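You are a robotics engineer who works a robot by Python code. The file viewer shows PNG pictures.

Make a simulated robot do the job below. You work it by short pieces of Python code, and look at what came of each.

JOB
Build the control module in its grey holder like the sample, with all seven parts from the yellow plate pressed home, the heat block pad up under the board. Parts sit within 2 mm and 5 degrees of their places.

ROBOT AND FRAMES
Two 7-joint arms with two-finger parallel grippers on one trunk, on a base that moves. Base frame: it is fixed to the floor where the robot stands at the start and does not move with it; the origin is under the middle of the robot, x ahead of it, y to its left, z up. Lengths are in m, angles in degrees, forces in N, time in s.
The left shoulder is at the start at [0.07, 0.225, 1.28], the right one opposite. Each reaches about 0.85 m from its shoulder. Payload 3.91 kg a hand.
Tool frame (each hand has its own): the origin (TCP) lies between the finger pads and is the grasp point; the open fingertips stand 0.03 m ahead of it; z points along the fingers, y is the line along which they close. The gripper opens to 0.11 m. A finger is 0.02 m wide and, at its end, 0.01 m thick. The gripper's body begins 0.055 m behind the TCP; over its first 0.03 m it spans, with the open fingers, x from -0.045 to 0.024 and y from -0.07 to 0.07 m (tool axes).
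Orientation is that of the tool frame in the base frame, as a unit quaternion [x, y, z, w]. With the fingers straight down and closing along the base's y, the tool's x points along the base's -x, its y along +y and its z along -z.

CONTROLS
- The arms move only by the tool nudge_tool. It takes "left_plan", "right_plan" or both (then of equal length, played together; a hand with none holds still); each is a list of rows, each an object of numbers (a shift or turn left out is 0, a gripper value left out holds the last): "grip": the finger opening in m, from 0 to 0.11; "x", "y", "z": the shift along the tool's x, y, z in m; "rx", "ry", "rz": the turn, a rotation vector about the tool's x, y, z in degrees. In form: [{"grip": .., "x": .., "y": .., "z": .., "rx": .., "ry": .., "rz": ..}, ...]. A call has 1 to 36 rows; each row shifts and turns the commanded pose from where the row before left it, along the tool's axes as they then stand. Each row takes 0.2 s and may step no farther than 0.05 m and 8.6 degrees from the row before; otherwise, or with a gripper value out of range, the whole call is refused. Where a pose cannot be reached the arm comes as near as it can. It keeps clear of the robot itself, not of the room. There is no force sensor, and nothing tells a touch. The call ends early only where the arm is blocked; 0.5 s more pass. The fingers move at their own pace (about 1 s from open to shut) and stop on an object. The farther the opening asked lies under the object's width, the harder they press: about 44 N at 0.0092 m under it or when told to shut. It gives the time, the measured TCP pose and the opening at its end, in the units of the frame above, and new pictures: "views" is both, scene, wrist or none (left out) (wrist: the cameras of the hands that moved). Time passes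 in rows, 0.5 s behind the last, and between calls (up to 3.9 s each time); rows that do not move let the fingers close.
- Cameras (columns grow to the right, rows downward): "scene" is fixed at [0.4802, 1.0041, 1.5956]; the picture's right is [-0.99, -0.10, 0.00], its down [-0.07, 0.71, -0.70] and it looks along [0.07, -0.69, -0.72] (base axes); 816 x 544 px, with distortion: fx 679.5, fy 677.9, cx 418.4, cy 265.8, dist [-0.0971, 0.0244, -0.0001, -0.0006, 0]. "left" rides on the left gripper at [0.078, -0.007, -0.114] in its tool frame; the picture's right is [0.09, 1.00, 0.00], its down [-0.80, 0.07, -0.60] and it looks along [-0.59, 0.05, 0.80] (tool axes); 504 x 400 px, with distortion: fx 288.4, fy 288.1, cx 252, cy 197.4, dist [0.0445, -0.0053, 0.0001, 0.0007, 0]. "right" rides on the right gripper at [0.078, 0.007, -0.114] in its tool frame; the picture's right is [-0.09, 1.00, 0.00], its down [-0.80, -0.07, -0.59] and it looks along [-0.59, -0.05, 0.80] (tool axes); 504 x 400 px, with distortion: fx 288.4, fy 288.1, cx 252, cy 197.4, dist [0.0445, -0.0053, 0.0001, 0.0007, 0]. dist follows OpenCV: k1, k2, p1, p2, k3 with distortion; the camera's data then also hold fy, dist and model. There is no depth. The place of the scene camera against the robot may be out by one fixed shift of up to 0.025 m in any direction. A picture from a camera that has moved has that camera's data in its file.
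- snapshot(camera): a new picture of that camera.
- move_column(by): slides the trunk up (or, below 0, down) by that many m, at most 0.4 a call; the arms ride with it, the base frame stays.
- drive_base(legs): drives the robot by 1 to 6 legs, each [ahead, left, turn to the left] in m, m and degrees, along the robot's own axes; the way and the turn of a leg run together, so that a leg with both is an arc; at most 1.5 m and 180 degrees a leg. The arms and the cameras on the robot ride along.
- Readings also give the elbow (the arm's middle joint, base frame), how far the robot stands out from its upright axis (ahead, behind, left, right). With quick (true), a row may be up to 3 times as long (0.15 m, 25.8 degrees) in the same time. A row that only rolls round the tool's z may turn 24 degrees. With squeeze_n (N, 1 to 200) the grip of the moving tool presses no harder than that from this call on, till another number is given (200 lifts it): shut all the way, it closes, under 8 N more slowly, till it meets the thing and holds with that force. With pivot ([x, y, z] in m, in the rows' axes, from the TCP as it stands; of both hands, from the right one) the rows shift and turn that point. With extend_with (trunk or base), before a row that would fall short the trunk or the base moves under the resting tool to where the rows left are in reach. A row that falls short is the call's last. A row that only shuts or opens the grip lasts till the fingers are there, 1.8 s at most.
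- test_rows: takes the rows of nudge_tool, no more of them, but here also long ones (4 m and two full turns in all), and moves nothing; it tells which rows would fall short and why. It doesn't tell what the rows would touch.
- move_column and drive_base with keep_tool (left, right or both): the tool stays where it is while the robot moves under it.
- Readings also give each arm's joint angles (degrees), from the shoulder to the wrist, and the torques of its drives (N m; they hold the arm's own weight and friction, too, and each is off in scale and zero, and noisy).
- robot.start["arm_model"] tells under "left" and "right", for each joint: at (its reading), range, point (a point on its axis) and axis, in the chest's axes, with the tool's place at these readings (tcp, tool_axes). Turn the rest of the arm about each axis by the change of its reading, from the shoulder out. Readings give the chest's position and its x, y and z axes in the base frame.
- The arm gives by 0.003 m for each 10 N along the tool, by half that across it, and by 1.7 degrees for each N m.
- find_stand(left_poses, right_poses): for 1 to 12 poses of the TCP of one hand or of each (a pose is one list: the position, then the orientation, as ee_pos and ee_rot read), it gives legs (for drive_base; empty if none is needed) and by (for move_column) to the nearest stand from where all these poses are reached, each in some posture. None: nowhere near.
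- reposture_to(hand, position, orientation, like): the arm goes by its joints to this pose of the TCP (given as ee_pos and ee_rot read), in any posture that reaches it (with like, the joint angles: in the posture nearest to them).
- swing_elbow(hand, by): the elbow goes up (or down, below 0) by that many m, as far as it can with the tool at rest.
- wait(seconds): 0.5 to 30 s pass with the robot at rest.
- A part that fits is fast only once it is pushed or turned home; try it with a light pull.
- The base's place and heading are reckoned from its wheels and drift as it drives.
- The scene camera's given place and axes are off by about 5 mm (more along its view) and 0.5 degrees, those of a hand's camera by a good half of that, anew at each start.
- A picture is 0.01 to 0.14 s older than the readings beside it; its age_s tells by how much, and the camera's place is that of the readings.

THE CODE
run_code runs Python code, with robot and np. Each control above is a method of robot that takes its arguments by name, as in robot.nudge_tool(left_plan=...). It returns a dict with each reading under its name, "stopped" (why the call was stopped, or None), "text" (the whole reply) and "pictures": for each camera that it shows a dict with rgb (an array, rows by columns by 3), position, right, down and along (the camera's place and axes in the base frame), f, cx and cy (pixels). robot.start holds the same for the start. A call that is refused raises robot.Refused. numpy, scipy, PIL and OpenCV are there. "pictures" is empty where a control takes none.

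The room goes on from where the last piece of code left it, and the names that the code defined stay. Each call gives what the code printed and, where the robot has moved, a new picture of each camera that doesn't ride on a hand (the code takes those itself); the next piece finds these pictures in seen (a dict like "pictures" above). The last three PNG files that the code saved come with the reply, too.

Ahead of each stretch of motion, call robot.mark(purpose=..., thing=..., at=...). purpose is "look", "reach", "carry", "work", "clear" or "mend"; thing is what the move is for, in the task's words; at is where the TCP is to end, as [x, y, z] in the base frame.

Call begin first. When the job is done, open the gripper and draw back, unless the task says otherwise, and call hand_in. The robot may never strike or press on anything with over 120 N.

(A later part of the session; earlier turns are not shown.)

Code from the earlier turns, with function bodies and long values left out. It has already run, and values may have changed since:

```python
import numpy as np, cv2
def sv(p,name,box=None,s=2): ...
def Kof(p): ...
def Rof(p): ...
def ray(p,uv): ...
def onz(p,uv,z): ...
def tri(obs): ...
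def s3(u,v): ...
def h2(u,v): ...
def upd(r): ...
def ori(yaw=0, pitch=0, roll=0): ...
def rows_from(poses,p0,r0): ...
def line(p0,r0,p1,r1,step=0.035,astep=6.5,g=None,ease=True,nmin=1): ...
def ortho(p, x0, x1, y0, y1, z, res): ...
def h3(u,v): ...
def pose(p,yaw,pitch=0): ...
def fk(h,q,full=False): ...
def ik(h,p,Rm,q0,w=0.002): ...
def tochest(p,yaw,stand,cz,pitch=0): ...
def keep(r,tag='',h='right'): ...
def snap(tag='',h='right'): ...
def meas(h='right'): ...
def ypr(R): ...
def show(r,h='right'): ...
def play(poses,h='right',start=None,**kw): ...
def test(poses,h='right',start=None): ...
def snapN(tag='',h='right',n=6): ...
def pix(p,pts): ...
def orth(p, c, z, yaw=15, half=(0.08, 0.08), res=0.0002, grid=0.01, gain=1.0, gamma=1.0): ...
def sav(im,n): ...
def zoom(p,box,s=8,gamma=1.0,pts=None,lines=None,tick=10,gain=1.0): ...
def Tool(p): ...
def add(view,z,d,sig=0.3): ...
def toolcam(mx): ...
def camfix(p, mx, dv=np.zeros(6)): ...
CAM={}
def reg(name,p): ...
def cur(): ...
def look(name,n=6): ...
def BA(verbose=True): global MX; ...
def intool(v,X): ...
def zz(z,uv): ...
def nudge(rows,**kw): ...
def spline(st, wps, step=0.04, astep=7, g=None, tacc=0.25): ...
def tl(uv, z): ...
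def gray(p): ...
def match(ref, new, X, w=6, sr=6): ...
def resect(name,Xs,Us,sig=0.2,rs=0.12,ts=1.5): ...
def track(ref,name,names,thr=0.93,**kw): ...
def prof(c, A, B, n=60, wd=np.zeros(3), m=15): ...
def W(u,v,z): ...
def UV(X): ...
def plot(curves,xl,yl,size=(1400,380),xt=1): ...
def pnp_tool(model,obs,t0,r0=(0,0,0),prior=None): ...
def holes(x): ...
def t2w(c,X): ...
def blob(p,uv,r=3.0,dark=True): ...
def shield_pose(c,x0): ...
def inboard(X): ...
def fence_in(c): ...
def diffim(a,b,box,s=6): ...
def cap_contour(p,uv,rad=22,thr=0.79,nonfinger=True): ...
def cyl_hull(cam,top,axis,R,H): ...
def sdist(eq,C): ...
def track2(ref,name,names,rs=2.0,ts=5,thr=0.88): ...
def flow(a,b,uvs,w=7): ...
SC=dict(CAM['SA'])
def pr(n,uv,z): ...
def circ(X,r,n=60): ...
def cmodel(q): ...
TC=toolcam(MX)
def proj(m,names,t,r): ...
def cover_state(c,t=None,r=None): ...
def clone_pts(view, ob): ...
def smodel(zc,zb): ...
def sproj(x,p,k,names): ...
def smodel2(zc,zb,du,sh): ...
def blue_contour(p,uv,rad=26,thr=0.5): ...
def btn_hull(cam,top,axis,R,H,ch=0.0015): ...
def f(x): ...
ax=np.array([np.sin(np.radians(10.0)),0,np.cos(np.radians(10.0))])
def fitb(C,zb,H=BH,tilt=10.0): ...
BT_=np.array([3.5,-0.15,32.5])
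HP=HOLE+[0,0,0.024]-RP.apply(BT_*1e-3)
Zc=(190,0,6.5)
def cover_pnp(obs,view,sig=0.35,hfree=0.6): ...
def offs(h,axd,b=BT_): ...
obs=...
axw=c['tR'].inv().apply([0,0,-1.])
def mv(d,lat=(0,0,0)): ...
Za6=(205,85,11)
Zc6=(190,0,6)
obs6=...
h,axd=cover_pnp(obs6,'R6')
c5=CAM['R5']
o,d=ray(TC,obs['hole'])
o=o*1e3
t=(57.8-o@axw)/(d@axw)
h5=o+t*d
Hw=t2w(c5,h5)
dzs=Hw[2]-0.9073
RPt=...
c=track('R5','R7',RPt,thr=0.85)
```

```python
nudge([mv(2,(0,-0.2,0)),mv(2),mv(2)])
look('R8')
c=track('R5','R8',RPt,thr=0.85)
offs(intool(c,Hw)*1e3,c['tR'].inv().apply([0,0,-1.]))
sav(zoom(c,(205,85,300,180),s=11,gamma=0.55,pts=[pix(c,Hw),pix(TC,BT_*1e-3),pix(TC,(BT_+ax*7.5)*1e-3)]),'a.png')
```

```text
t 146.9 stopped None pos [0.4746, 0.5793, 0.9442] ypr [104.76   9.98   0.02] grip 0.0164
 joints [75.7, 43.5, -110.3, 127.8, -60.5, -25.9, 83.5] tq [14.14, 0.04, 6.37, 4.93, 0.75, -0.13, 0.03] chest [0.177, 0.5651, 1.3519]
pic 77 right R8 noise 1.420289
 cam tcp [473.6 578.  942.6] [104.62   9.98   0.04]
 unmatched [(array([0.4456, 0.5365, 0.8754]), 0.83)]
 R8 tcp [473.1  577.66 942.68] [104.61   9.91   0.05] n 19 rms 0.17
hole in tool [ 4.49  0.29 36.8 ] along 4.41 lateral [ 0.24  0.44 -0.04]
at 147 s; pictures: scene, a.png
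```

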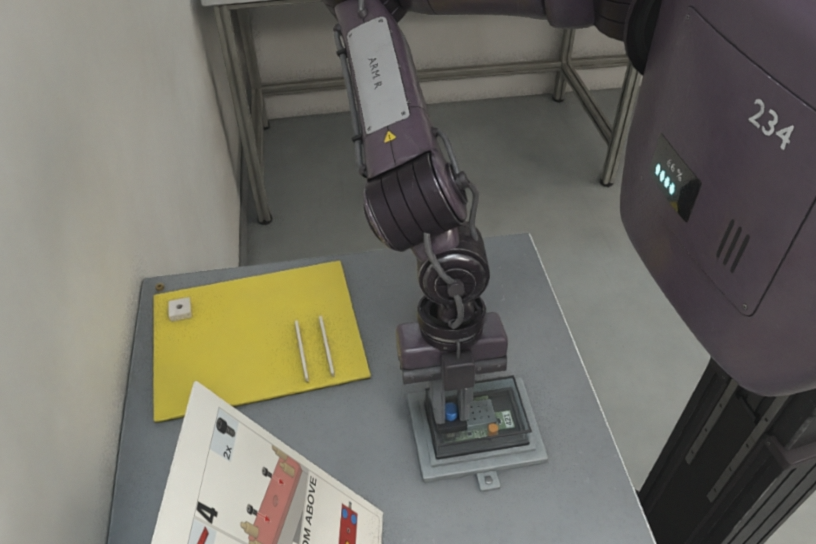

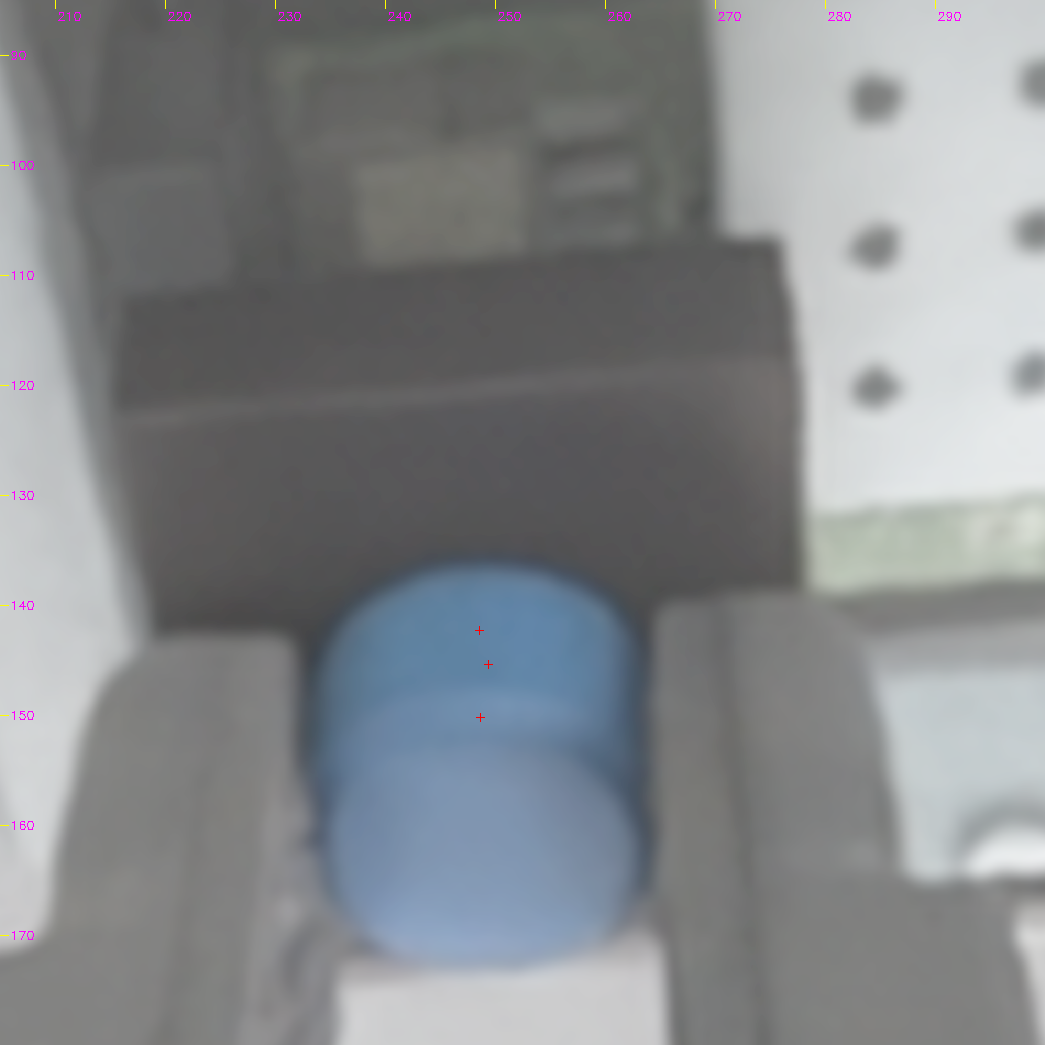

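```python
robot.mark(purpose='work',thing='button (press home)',at=(HP-[0,0,0.0252]).tolist())
nudge([mv(2.2,(0.1,0.3,0)),mv(2.2),mv(2.5),mv(2.2),mv(2),mv(0)])
look('R9')
c=track('R5','R9',RPt,thr=0.85)
offs(intool(c,Hw)*1e3,c['tR'].inv().apply([0,0,-1.]))
print('tip corner above socket',(t2w(c,np.array([10,0,30.]))[2]-Hw[2])*1e3)
sav(zoom(c,(205,85,300,180),s=11,gamma=0.55,pts=[pix(c,Hw),pix(TC,BT_*1e-3)]),'a.png')
```

```text
t 148.2 stopped None pos [0.4735, 0.578, 0.9413] ypr [104.78  10.12  -0.17] grip 0.0163
 joints [75.2, 43.4, -110.3, 127.3, -60.1, -26.3, 82.8] tq [7.54, 0.11, 0.98, 1.67, 0.5, 0.25, 0.1] chest [0.1762, 0.5641, 1.3516]
pic 78 right R9 noise 6.1662583
 cam tcp [474.4 577.7 941.2] [104.87   9.95  -0.25]
 unmatched [(array([0.4303, 0.5362, 0.8754]), 0.81)]
 R9 tcp [473.05 576.94 940.  ] [104.82   9.97  -0.24] n 19 rms 0.13
hole in tool [ 3.4   0.22 34.27] along 1.72 lateral [-0.4   0.36  0.07]
tip corner above socket 3.060637765552987
at 148 s; pictures: scene, a.png
```

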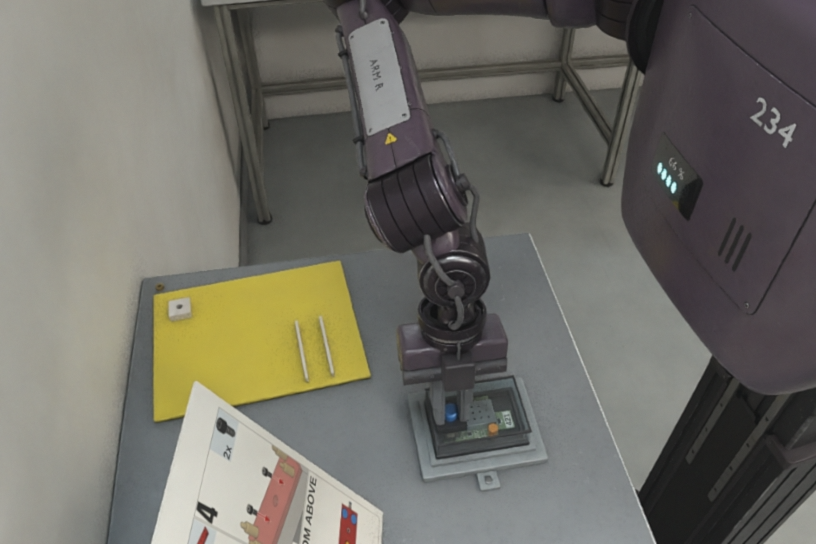

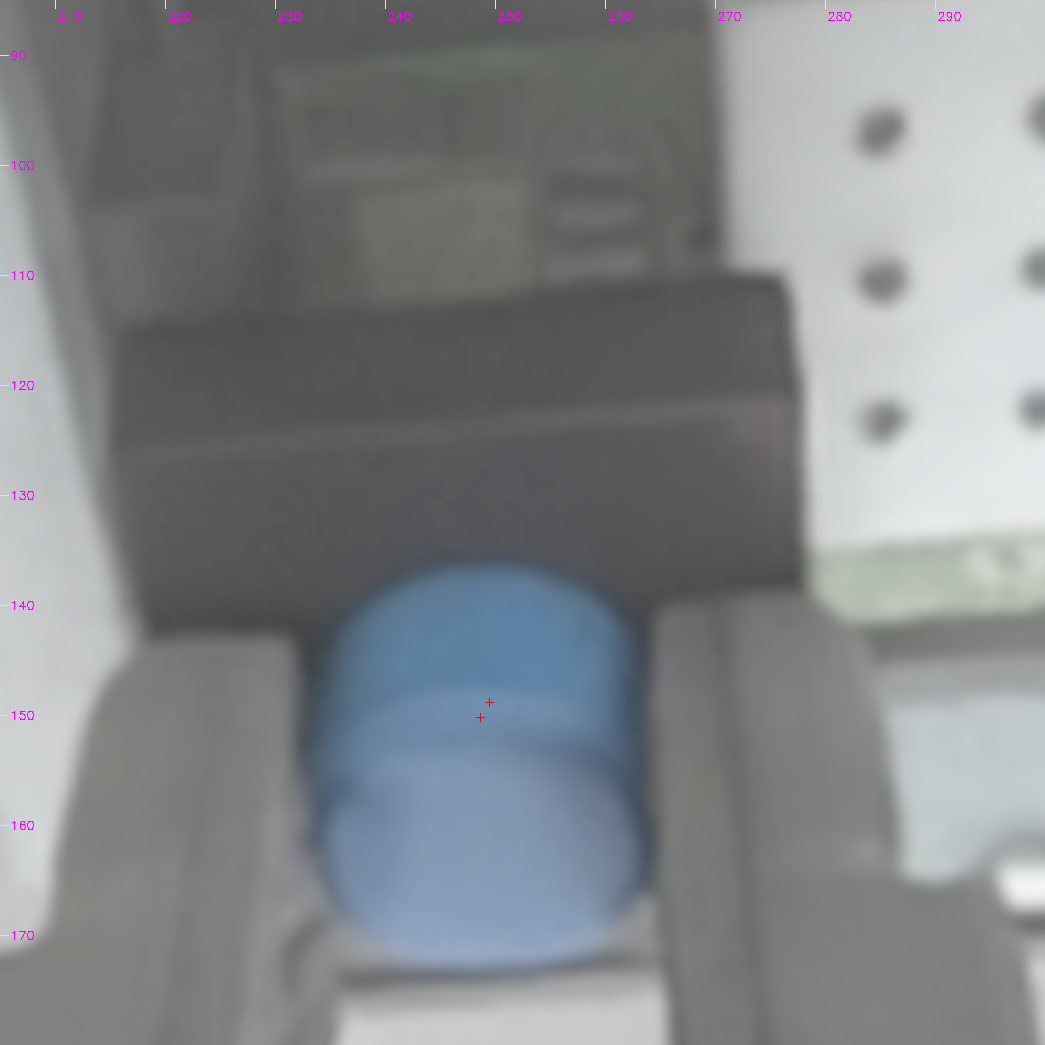

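```python
robot.mark(purpose='work',thing='button (light pull)',at=(HP-[0,0,0.021]).tolist())
nudge([mv(-3.5),mv(-3.5),mv(-3),mv(-2),mv(0)])
look('R10')
sav(zoom(CAM['R9'],(150,0,470,200),s=4.8,gamma=0.55),'a.png')
sav(zoom(CAM['R10'],(150,0,470,200),s=4.8,gamma=0.55),'b.png')
c9=CAM['R9']
FB={'sh%d'%i:tuple(pix(c9,RPt[i])) for i in [0,1,2,3]}
FB.update({'421':tuple(pix(c9,RPt[12])),'tnR':tuple(pix(c9,RPt[13])),'tfL':tuple(pix(c9,RPt[14])),'sock':(276,111),'btn':(249,137),'Opm':tuple(pix(c9,RPt[15]))})
flow('R9','R10',FB)
```

```text
t 149.3 stopped None pos [0.4742, 0.5794, 0.9456] ypr [104.68   9.89  -0.05] grip 0.0167
 joints [75.4, 43.4, -109.9, 127.9, -60.9, -26.0, 83.7] tq [14.87, 0.12, 6.9, 5.24, 0.93, 0.01, 0.08] chest [0.1786, 0.5638, 1.3511]
pic 79 right R10 noise 2.4367301
 cam tcp [473.  578.9 942.7] [104.63   9.89   0.1 ]
       sh0 [-1.15 -3.08]
       sh1 [-1.57 -3.21]
       sh2 [-0.95 -3.15]
       sh3 [-1.46 -3.19]
       421 [-1.77 -3.07]
       tnR [ 0.1  -3.38]
       tfL [-1.77 -4.02]
      sock [-1.   -3.17]
       btn [-0.11 -0.33]
       Opm [-0.68 -2.59]
at 149 s; pictures: scene, a.png, b.png
```

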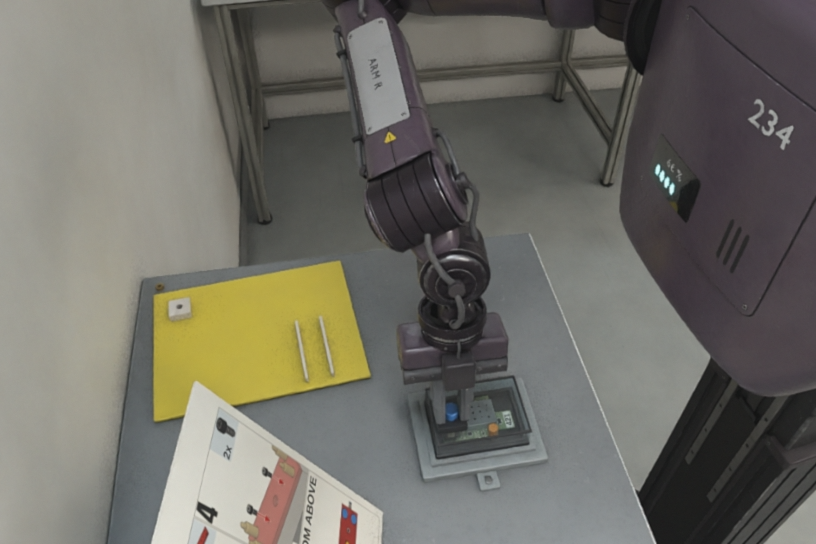

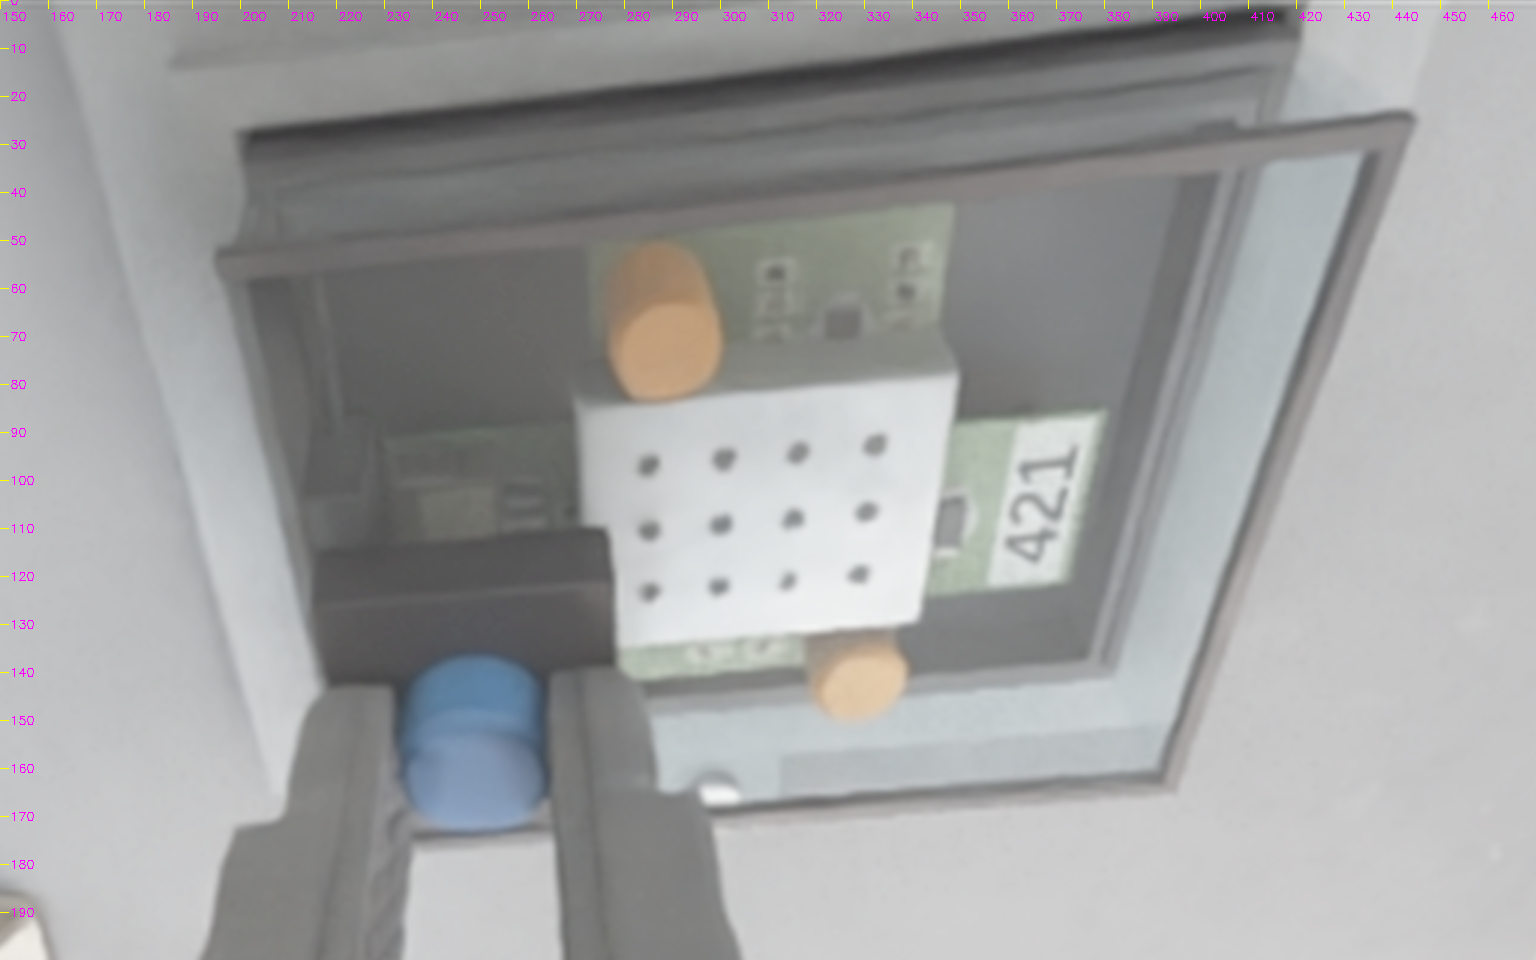

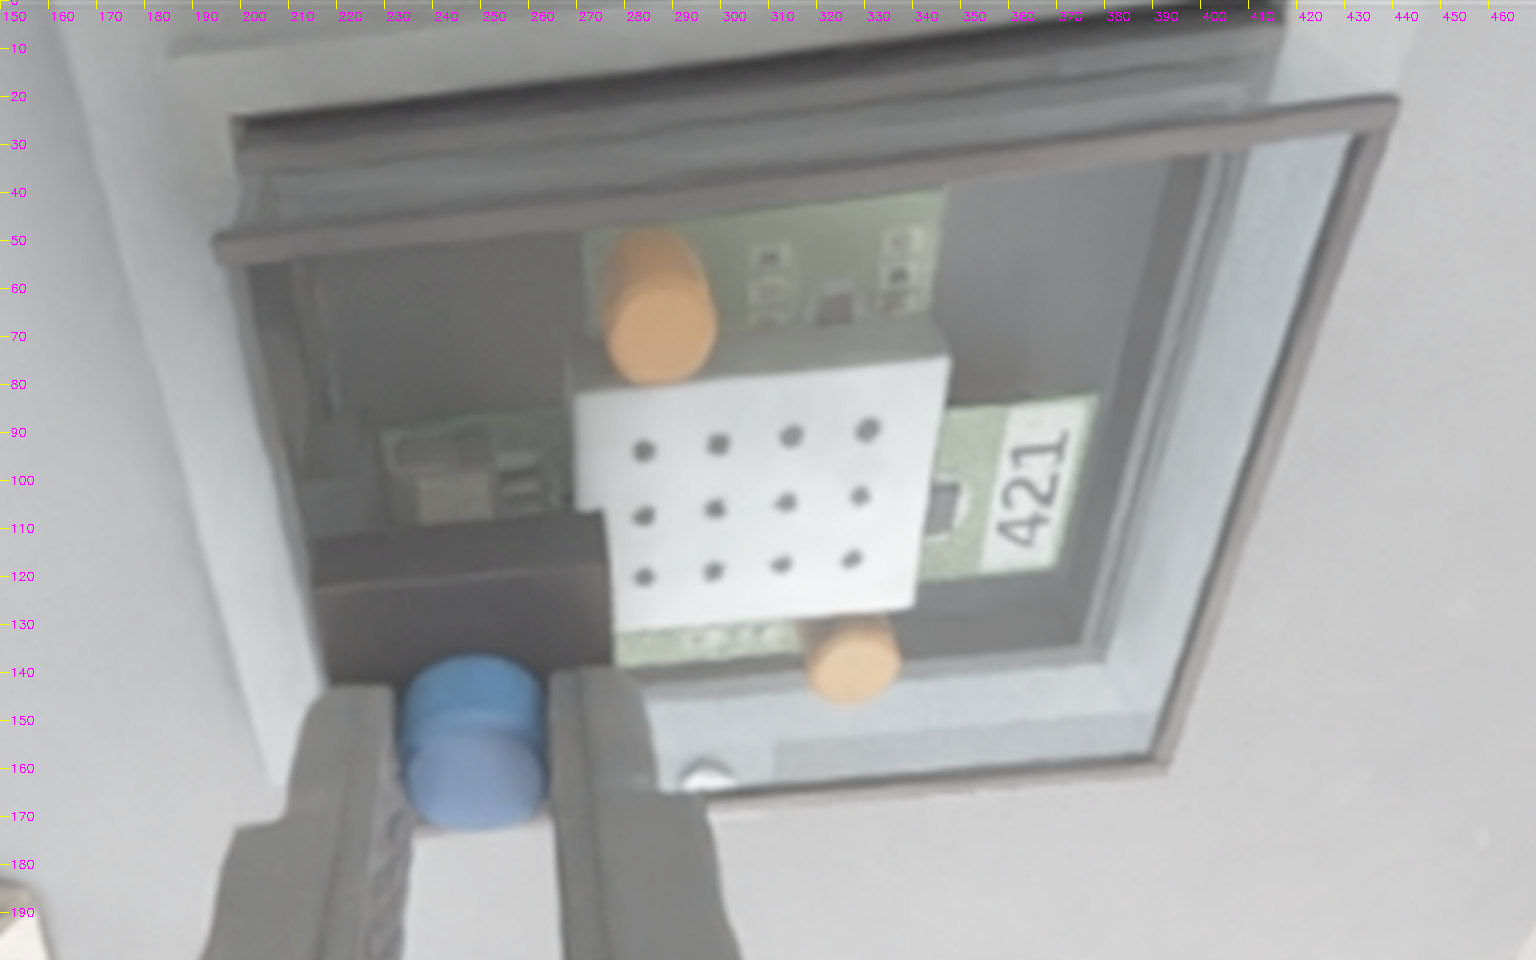

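```python
c=track('R5','R10',RPt,thr=0.85)
offs(intool(c,Hw)*1e3,c['tR'].inv().apply([0,0,-1.]))
robot.mark(purpose='work',thing='button (lift clear to press again)',at=(HP-[0,0,0.011]).tolist())
nudge([mv(-3),mv(-4),mv(-3.5)])
look('R11')
c=track('R5','R11',RPt,thr=0.85)
offs(intool(c,Hw)*1e3,c['tR'].inv().apply([0,0,-1.]))
sav(zoom(c,(205,85,300,180),s=11,gamma=0.55,pts=[pix(c,Hw),pix(TC,BT_*1e-3),pix(TC,np.array([10,-8.2,30])*1e-3),pix(TC,np.array([10,8.2,30])*1e-3)]),'a.png')
S=snapN(h='scene',n=16);SC['rgb']=S['rgb']
sav(zoom(SC,(425,380,480,440),s=18,gamma=0.6),'b.png')
```

```text
R10 tcp [473.13 577.67 942.08] [104.68   9.94   0.17] n 20 rms 0.13
hole in tool [ 4.41  0.24 36.2 ] along 3.80 lateral [ 0.26  0.41 -0.04]
t 150.4 stopped None pos [0.4733, 0.5786, 0.9557] ypr [104.76  10.07   0.09] grip 0.0167
 joints [76.6, 43.9, -108.9, 129.4, -62.5, -24.9, 85.4] tq [14.95, 0.12, 6.42, 4.28, 0.29, -0.01, 0.1] chest [0.1786, 0.564, 1.3513]
pic 80 right R11 noise 1.7010677
 cam tcp [474.1 579.2 954.8] [104.61  10.09   0.13]
 unmatched [(array([0.5067, 0.5356, 0.8649]), 0)]
 R11 tcp [472.27 577.13 953.26] [104.73  10.14   0.14] n 19 rms 0.14
hole in tool [ 6.2  -0.74 47.25] along 14.99 lateral [ 0.07 -0.56 -0.01]
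at 150 s; pictures: scene, a.png, b.png
```

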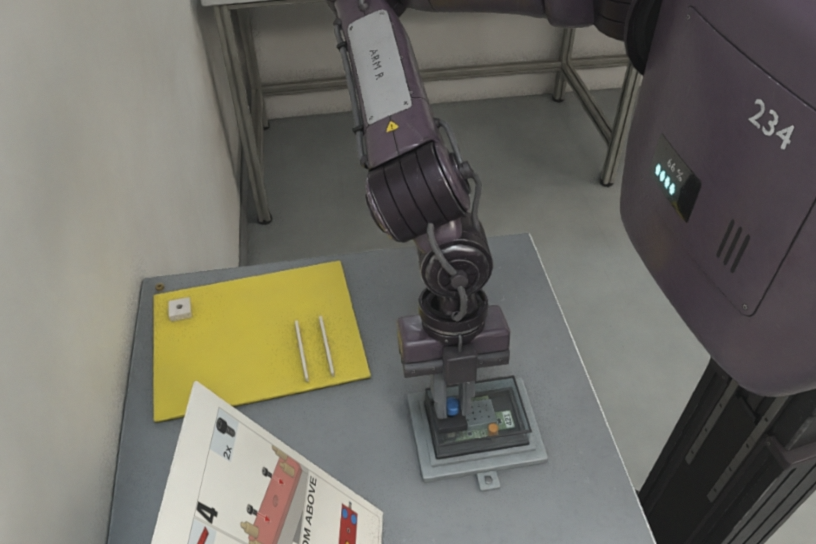

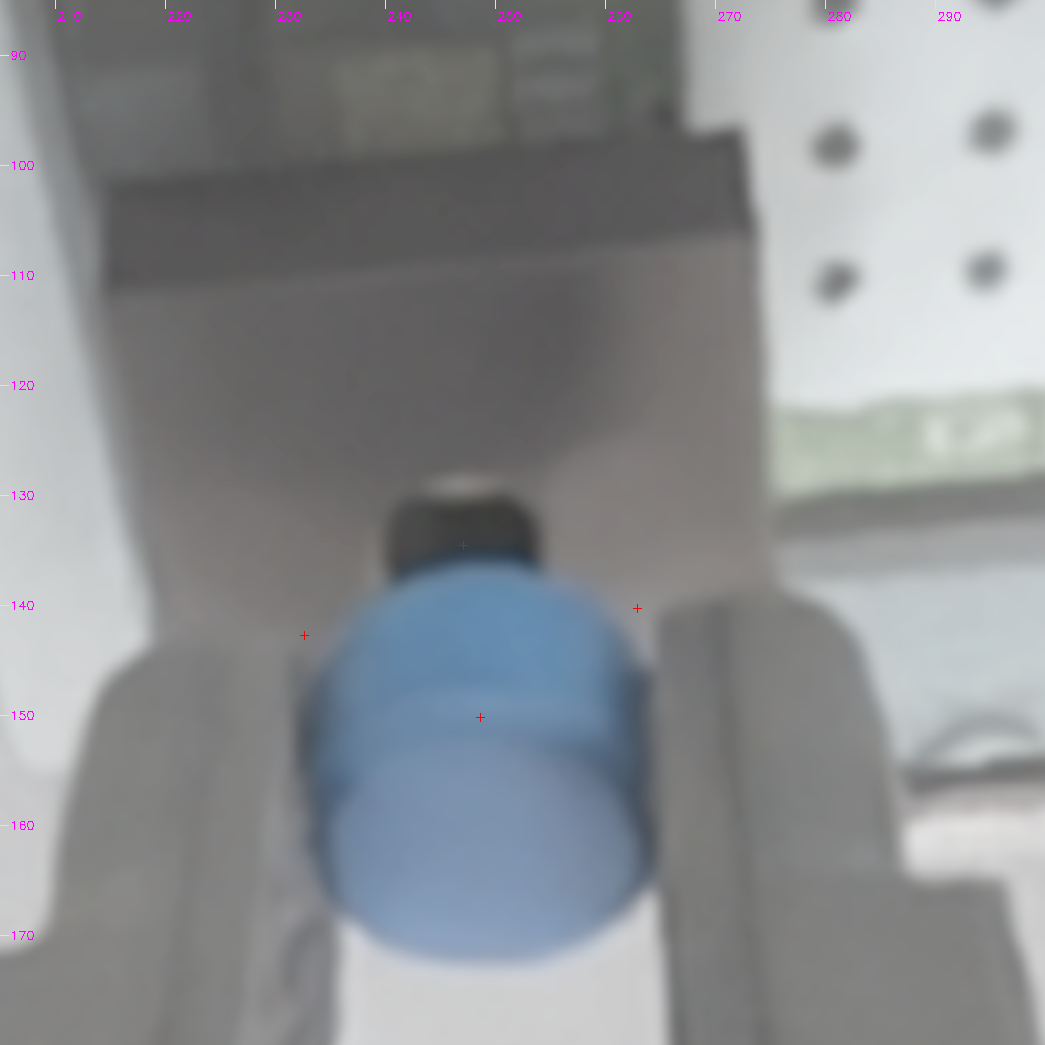

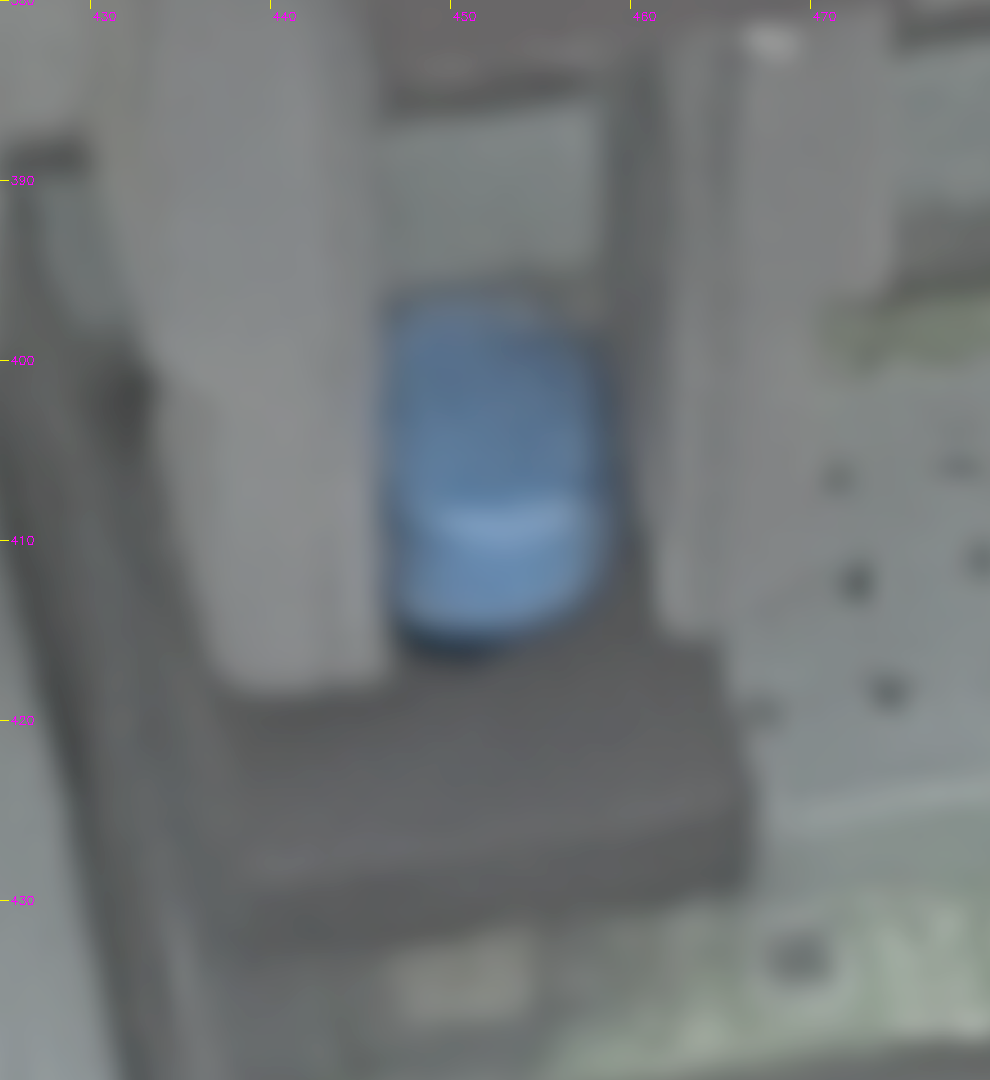

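```python
robot.mark(purpose='work',thing='button (press home)',at=(HP-[0,0,0.0252]).tolist())
nudge([mv(3),mv(3.5),mv(2.5),mv(2)])
look('R12')
c=track('R5','R12',RPt,thr=0.85)
offs(intool(c,Hw)*1e3,c['tR'].inv().apply([0,0,-1.]))
S12=snapN(h='scene',n=16)
```

```text
t 151.4 stopped None pos [0.4744, 0.5779, 0.9436] ypr [104.77  10.05  -0.08] grip 0.0167
 joints [75.0, 43.7, -109.7, 127.8, -60.8, -26.2, 83.4] tq [14.0, 0.19, 6.03, 5.54, 0.66, -0.06, 0.03] chest [0.1788, 0.564, 1.3512]
pic 81 right R12 noise 5.5710063
 cam tcp [471.8 579.  944. ] [104.64  10.16   0.02]
 unmatched [(array([0.5056, 0.5374, 0.8931]), 0)]
 R12 tcp [472.91 577.25 941.96] [104.62  10.15   0.09] n 19 rms 0.15
hole in tool [ 4.18 -0.02 36.13] along 3.69 lateral [ 0.03  0.13 -0.  ]
at 151 s; pictures: scene
```

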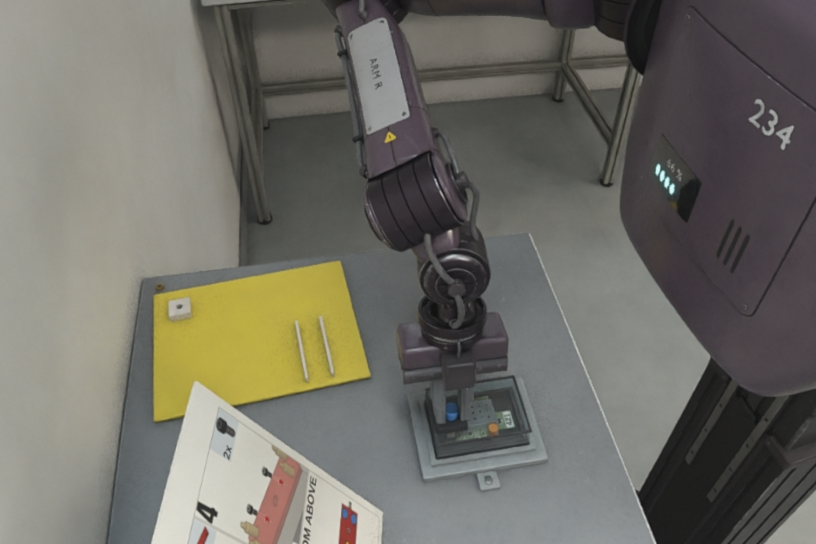

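```python
def od(d): return dict(x=0.088*d,z=0.996*d)
nudge([mv(2),od(2),od(2.5),od(2.5),od(2.5),od(2),od(0),od(0)])
look('R13')
c=track('R5','R13',RPt,thr=0.85)
offs(intool(c,Hw)*1e3,c['tR'].inv().apply([0,0,-1.]))
FB['btn2']=(249,172)
flow('R9','R13',FB)
S13=snapN(h='scene',n=16)
sav(zoom(c,(205,85,300,180),s=11,gamma=0.55,pts=[pix(c,Hw),pix(TC,BT_*1e-3)]),'a.png')
sav(np.hstack([zoom(S12,(430,390,475,440),s=16,gamma=0.6),zoom(S13,(430,390,475,440),s=16,gamma=0.6)]),'b.png')
```

```text
t 153.1 stopped None pos [0.4738, 0.5783, 0.9414] ypr [104.68   9.89  -0.05] grip 0.0164
 joints [76.5, 42.9, -110.9, 127.5, -60.4, -25.4, 84.0] tq [7.13, -0.68, 1.34, -1.31, 1.37, -0.17, 0.0] chest [0.176, 0.5624, 1.3484]
pic 82 right R13 noise 1.6283864
 cam tcp [473.7 578.8 942.8] [104.82   9.96  -0.04]
 unmatched [(array([0.5056, 0.5374, 0.8931]), 0), (array([0.4253, 0.5396, 0.8864]), 0), (array([0.4303, 0.5362, 0.8754]), 0.84)]
 R13 tcp [473.21 577.19 939.52] [104.8    9.97   0.02] n 17 rms 0.12
hole in tool [ 3.51  0.29 33.76] along 1.25 lateral [-0.21  0.44  0.04]
       sh0 [-0.17  0.12]
       sh1 [-0.19 -0.02]
       sh2 [-0.15  0.11]
       sh3 [-0.15  0.06]
       421 [-0.26  0.07]
       tnR [-0.47  0.16]
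       tfL [-0.16 -0.27]
      sock [-0.25 -0.18]
       btn [ 0.1  -0.11]
       Opm [-0.67  0.02]
      btn2 [0.18 0.06]
at 153 s; pictures: scene, a.png, b.png
```

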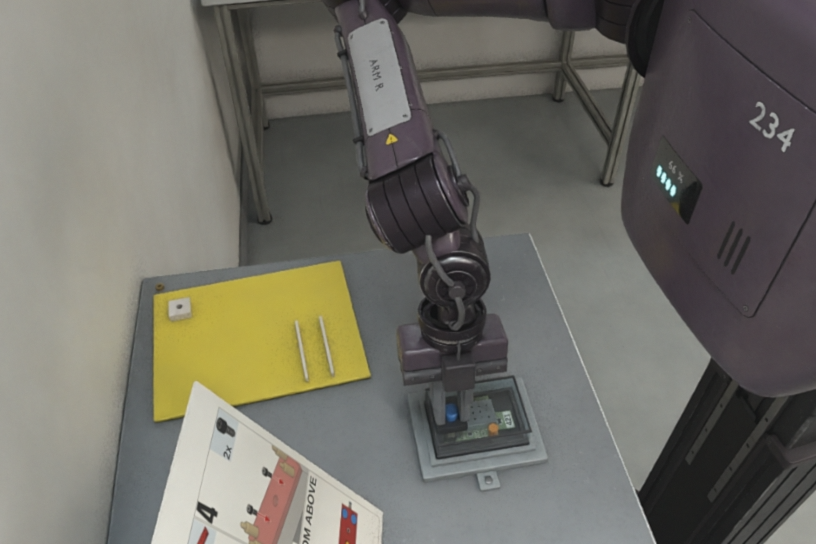

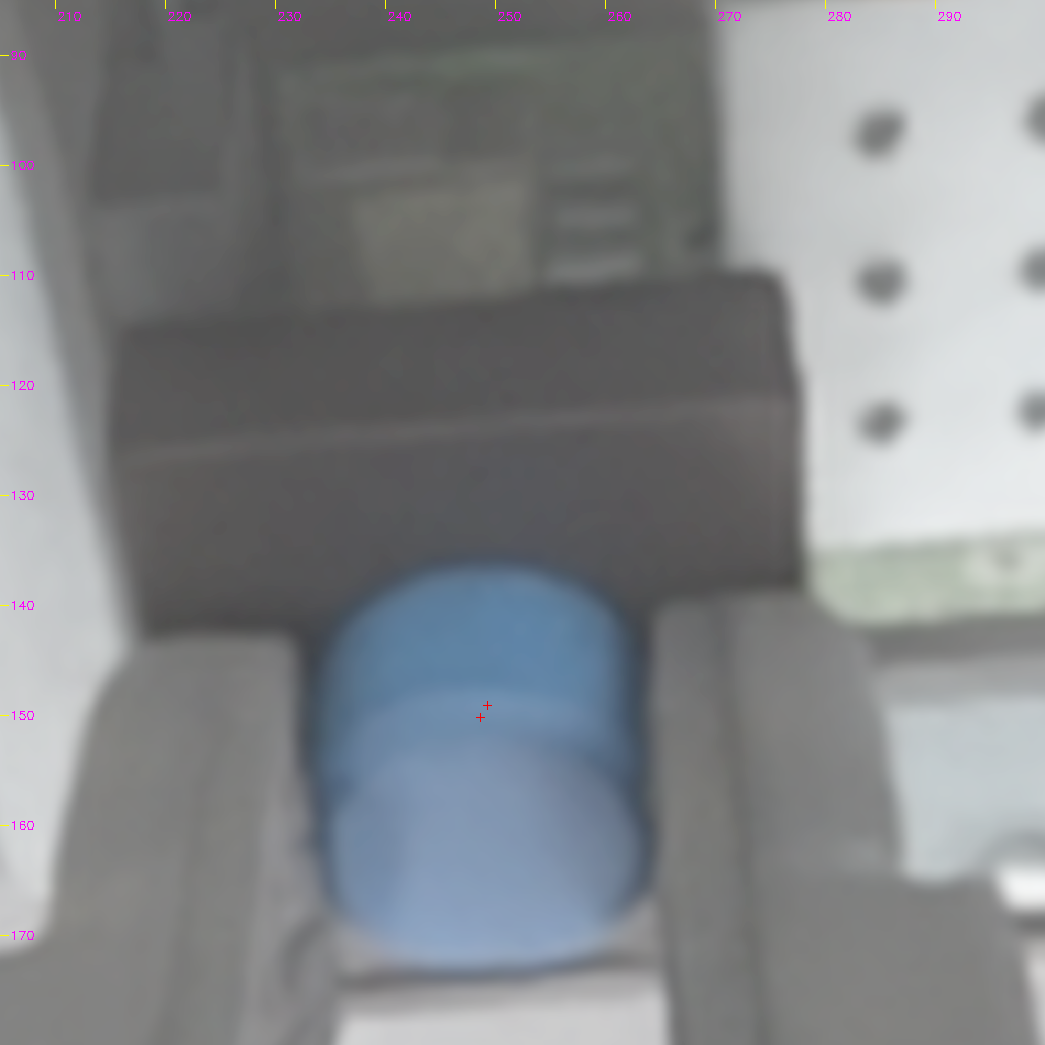

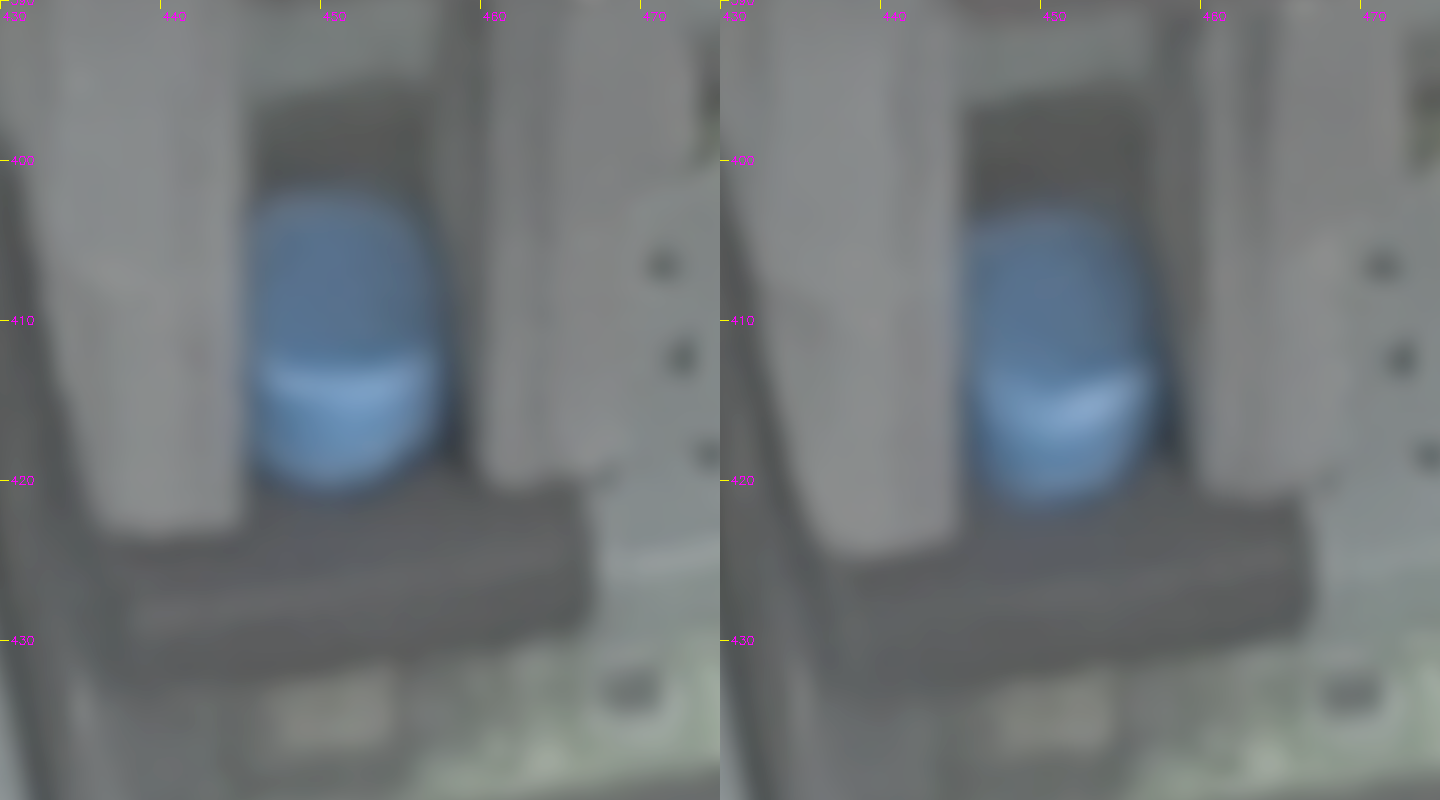

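```python
robot.mark(purpose='work',thing='button (light pull)',at=(HP-[0,0,0.021]).tolist())
nudge([od(-4),od(-4),od(-3),mv(-2),mv(-1.5),mv(0)])
look('R14')
flow('R13','R14',FB)
sav(zoom(CAM['R14'],(150,0,470,200),s=4.8,gamma=0.55),'b.png')
```

```text
t 154.4 stopped None pos [0.474, 0.5779, 0.9463] ypr [104.61  10.06  -0.06] grip 0.0164
 joints [76.8, 43.4, -110.5, 128.7, -60.9, -25.3, 84.7] tq [14.92, 0.5, 6.69, 5.08, 0.77, -0.03, 0.05] chest [0.1777, 0.5659, 1.3474]
pic 83 right R14 noise 1.4273168
 cam tcp [473.2 578.5 944.7] [104.67  10.    -0.03]
       sh0 [-0.89 -3.98]
       sh1 [-1.69 -3.96]
       sh2 [-0.78 -4.11]
       sh3 [-1.72 -4.05]
       421 [-2.12 -3.92]
       tnR [-0.   -4.21]
       tfL [-2.34 -4.38]
      sock [-0.72 -4.12]
       btn [-0.3   0.14]
       Opm [-0.53 -3.1 ]
      btn2 [-3.95 -3.82]
at 154 s; pictures: scene, b.png
```

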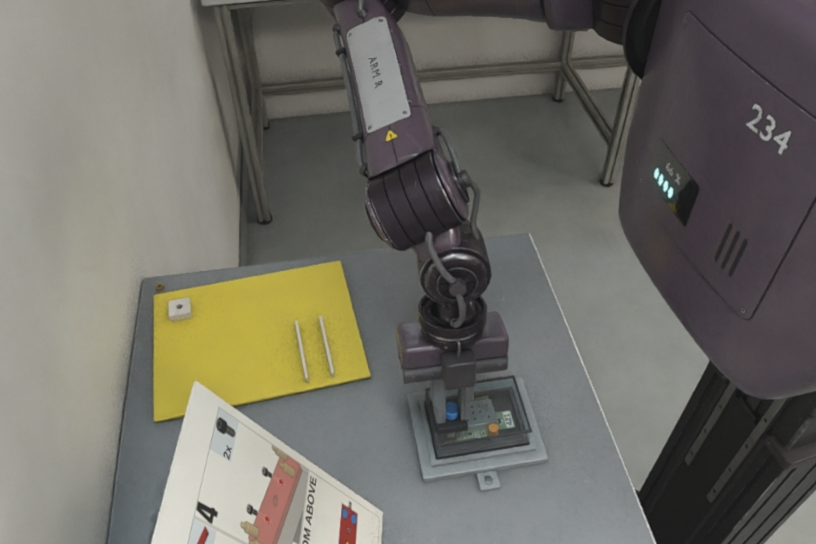

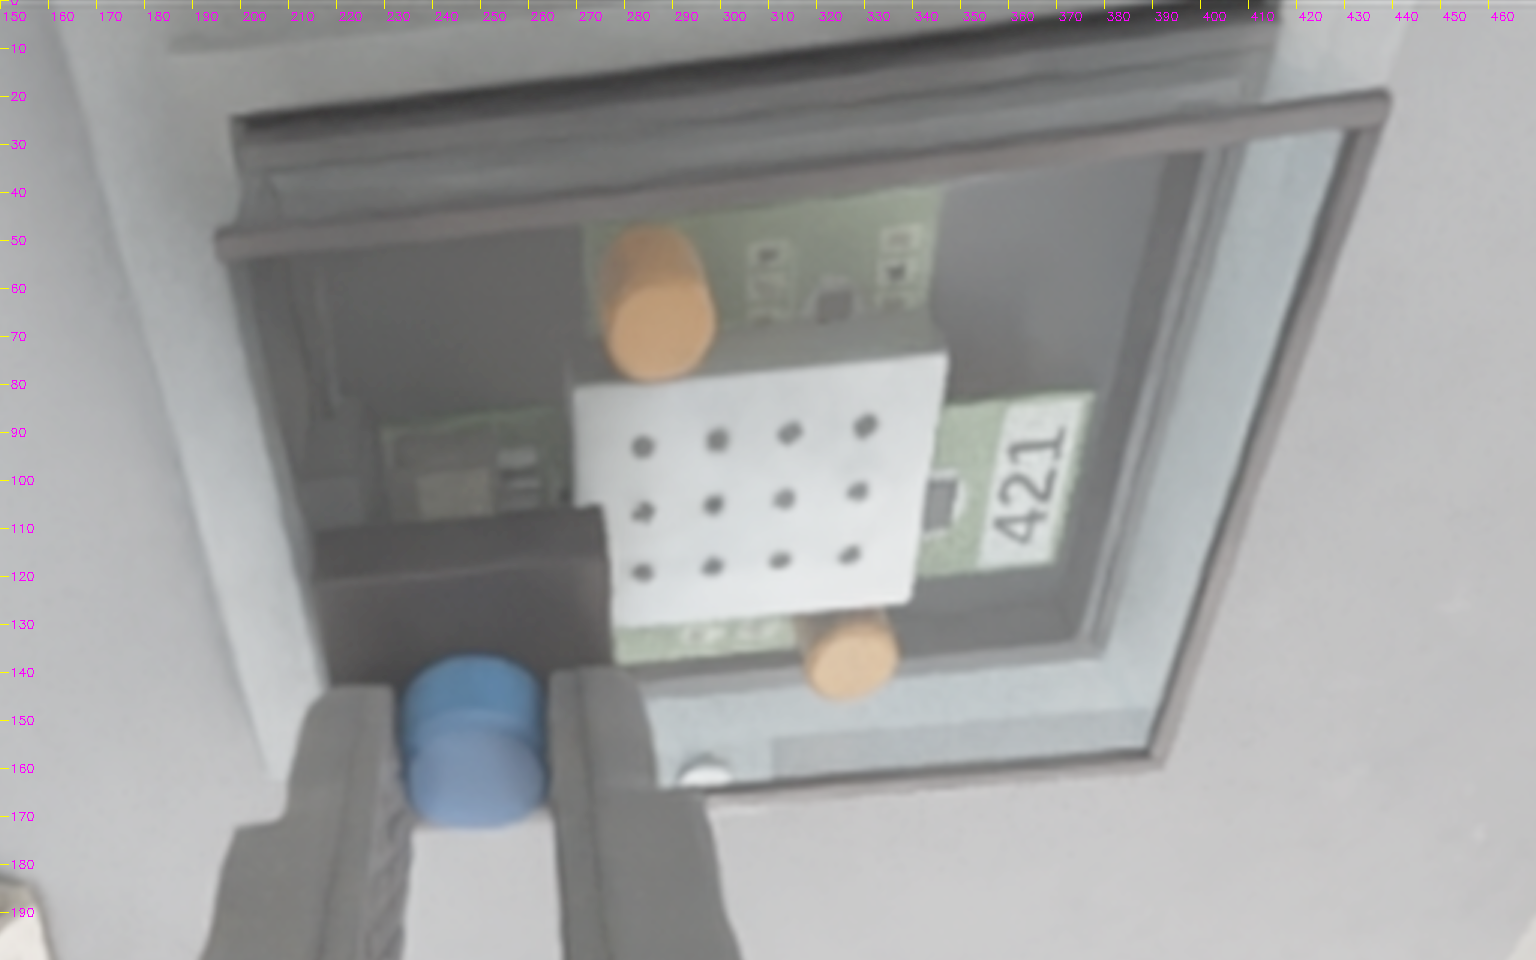

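```python
robot.mark(purpose='work',thing='button (lift clear and press home again)',at=(HP-[0,0,0.0252]).tolist())
nudge([mv(-5),mv(-9),mv(-7)])
look('R15')
c=track('R5','R15',RPt,thr=0.85)
offs(intool(c,Hw)*1e3,c['tR'].inv().apply([0,0,-1.]))
sav(np.hstack([zoom(CAM[k],(228,108,270,178),s=10,gamma=0.55) for k in ['R15','R5','R13']]),'a.png')
S15=snapN(h='scene',n=16)
sav(zoom(S15,(430,385,475,440),s=16,gamma=0.6),'b.png')
```

```text
t 155.6 stopped None pos [0.4726, 0.5788, 0.9667] ypr [104.59  10.08   0.1 ] grip 0.0164
 joints [79.0, 43.9, -108.5, 131.4, -64.1, -23.2, 88.0] tq [13.87, 0.03, 6.02, 4.03, 0.35, -0.15, 0.09] chest [0.1777, 0.5661, 1.3474]
pic 84 right R15 noise 1.5829469
 cam tcp [472.4 578.5 965.6] [104.74  10.1   -0.05]
 unmatched [(array([0.5067, 0.5356, 0.8649]), 0)]
 R15 tcp [472.44 577.74 964.69] [104.72  10.08  -0.01] n 19 rms 0.10
hole in tool [ 8.7  -0.3  58.41] along 26.42 lateral [ 0.58 -0.15 -0.1 ]
at 156 s; pictures: scene, a.png, b.png
```

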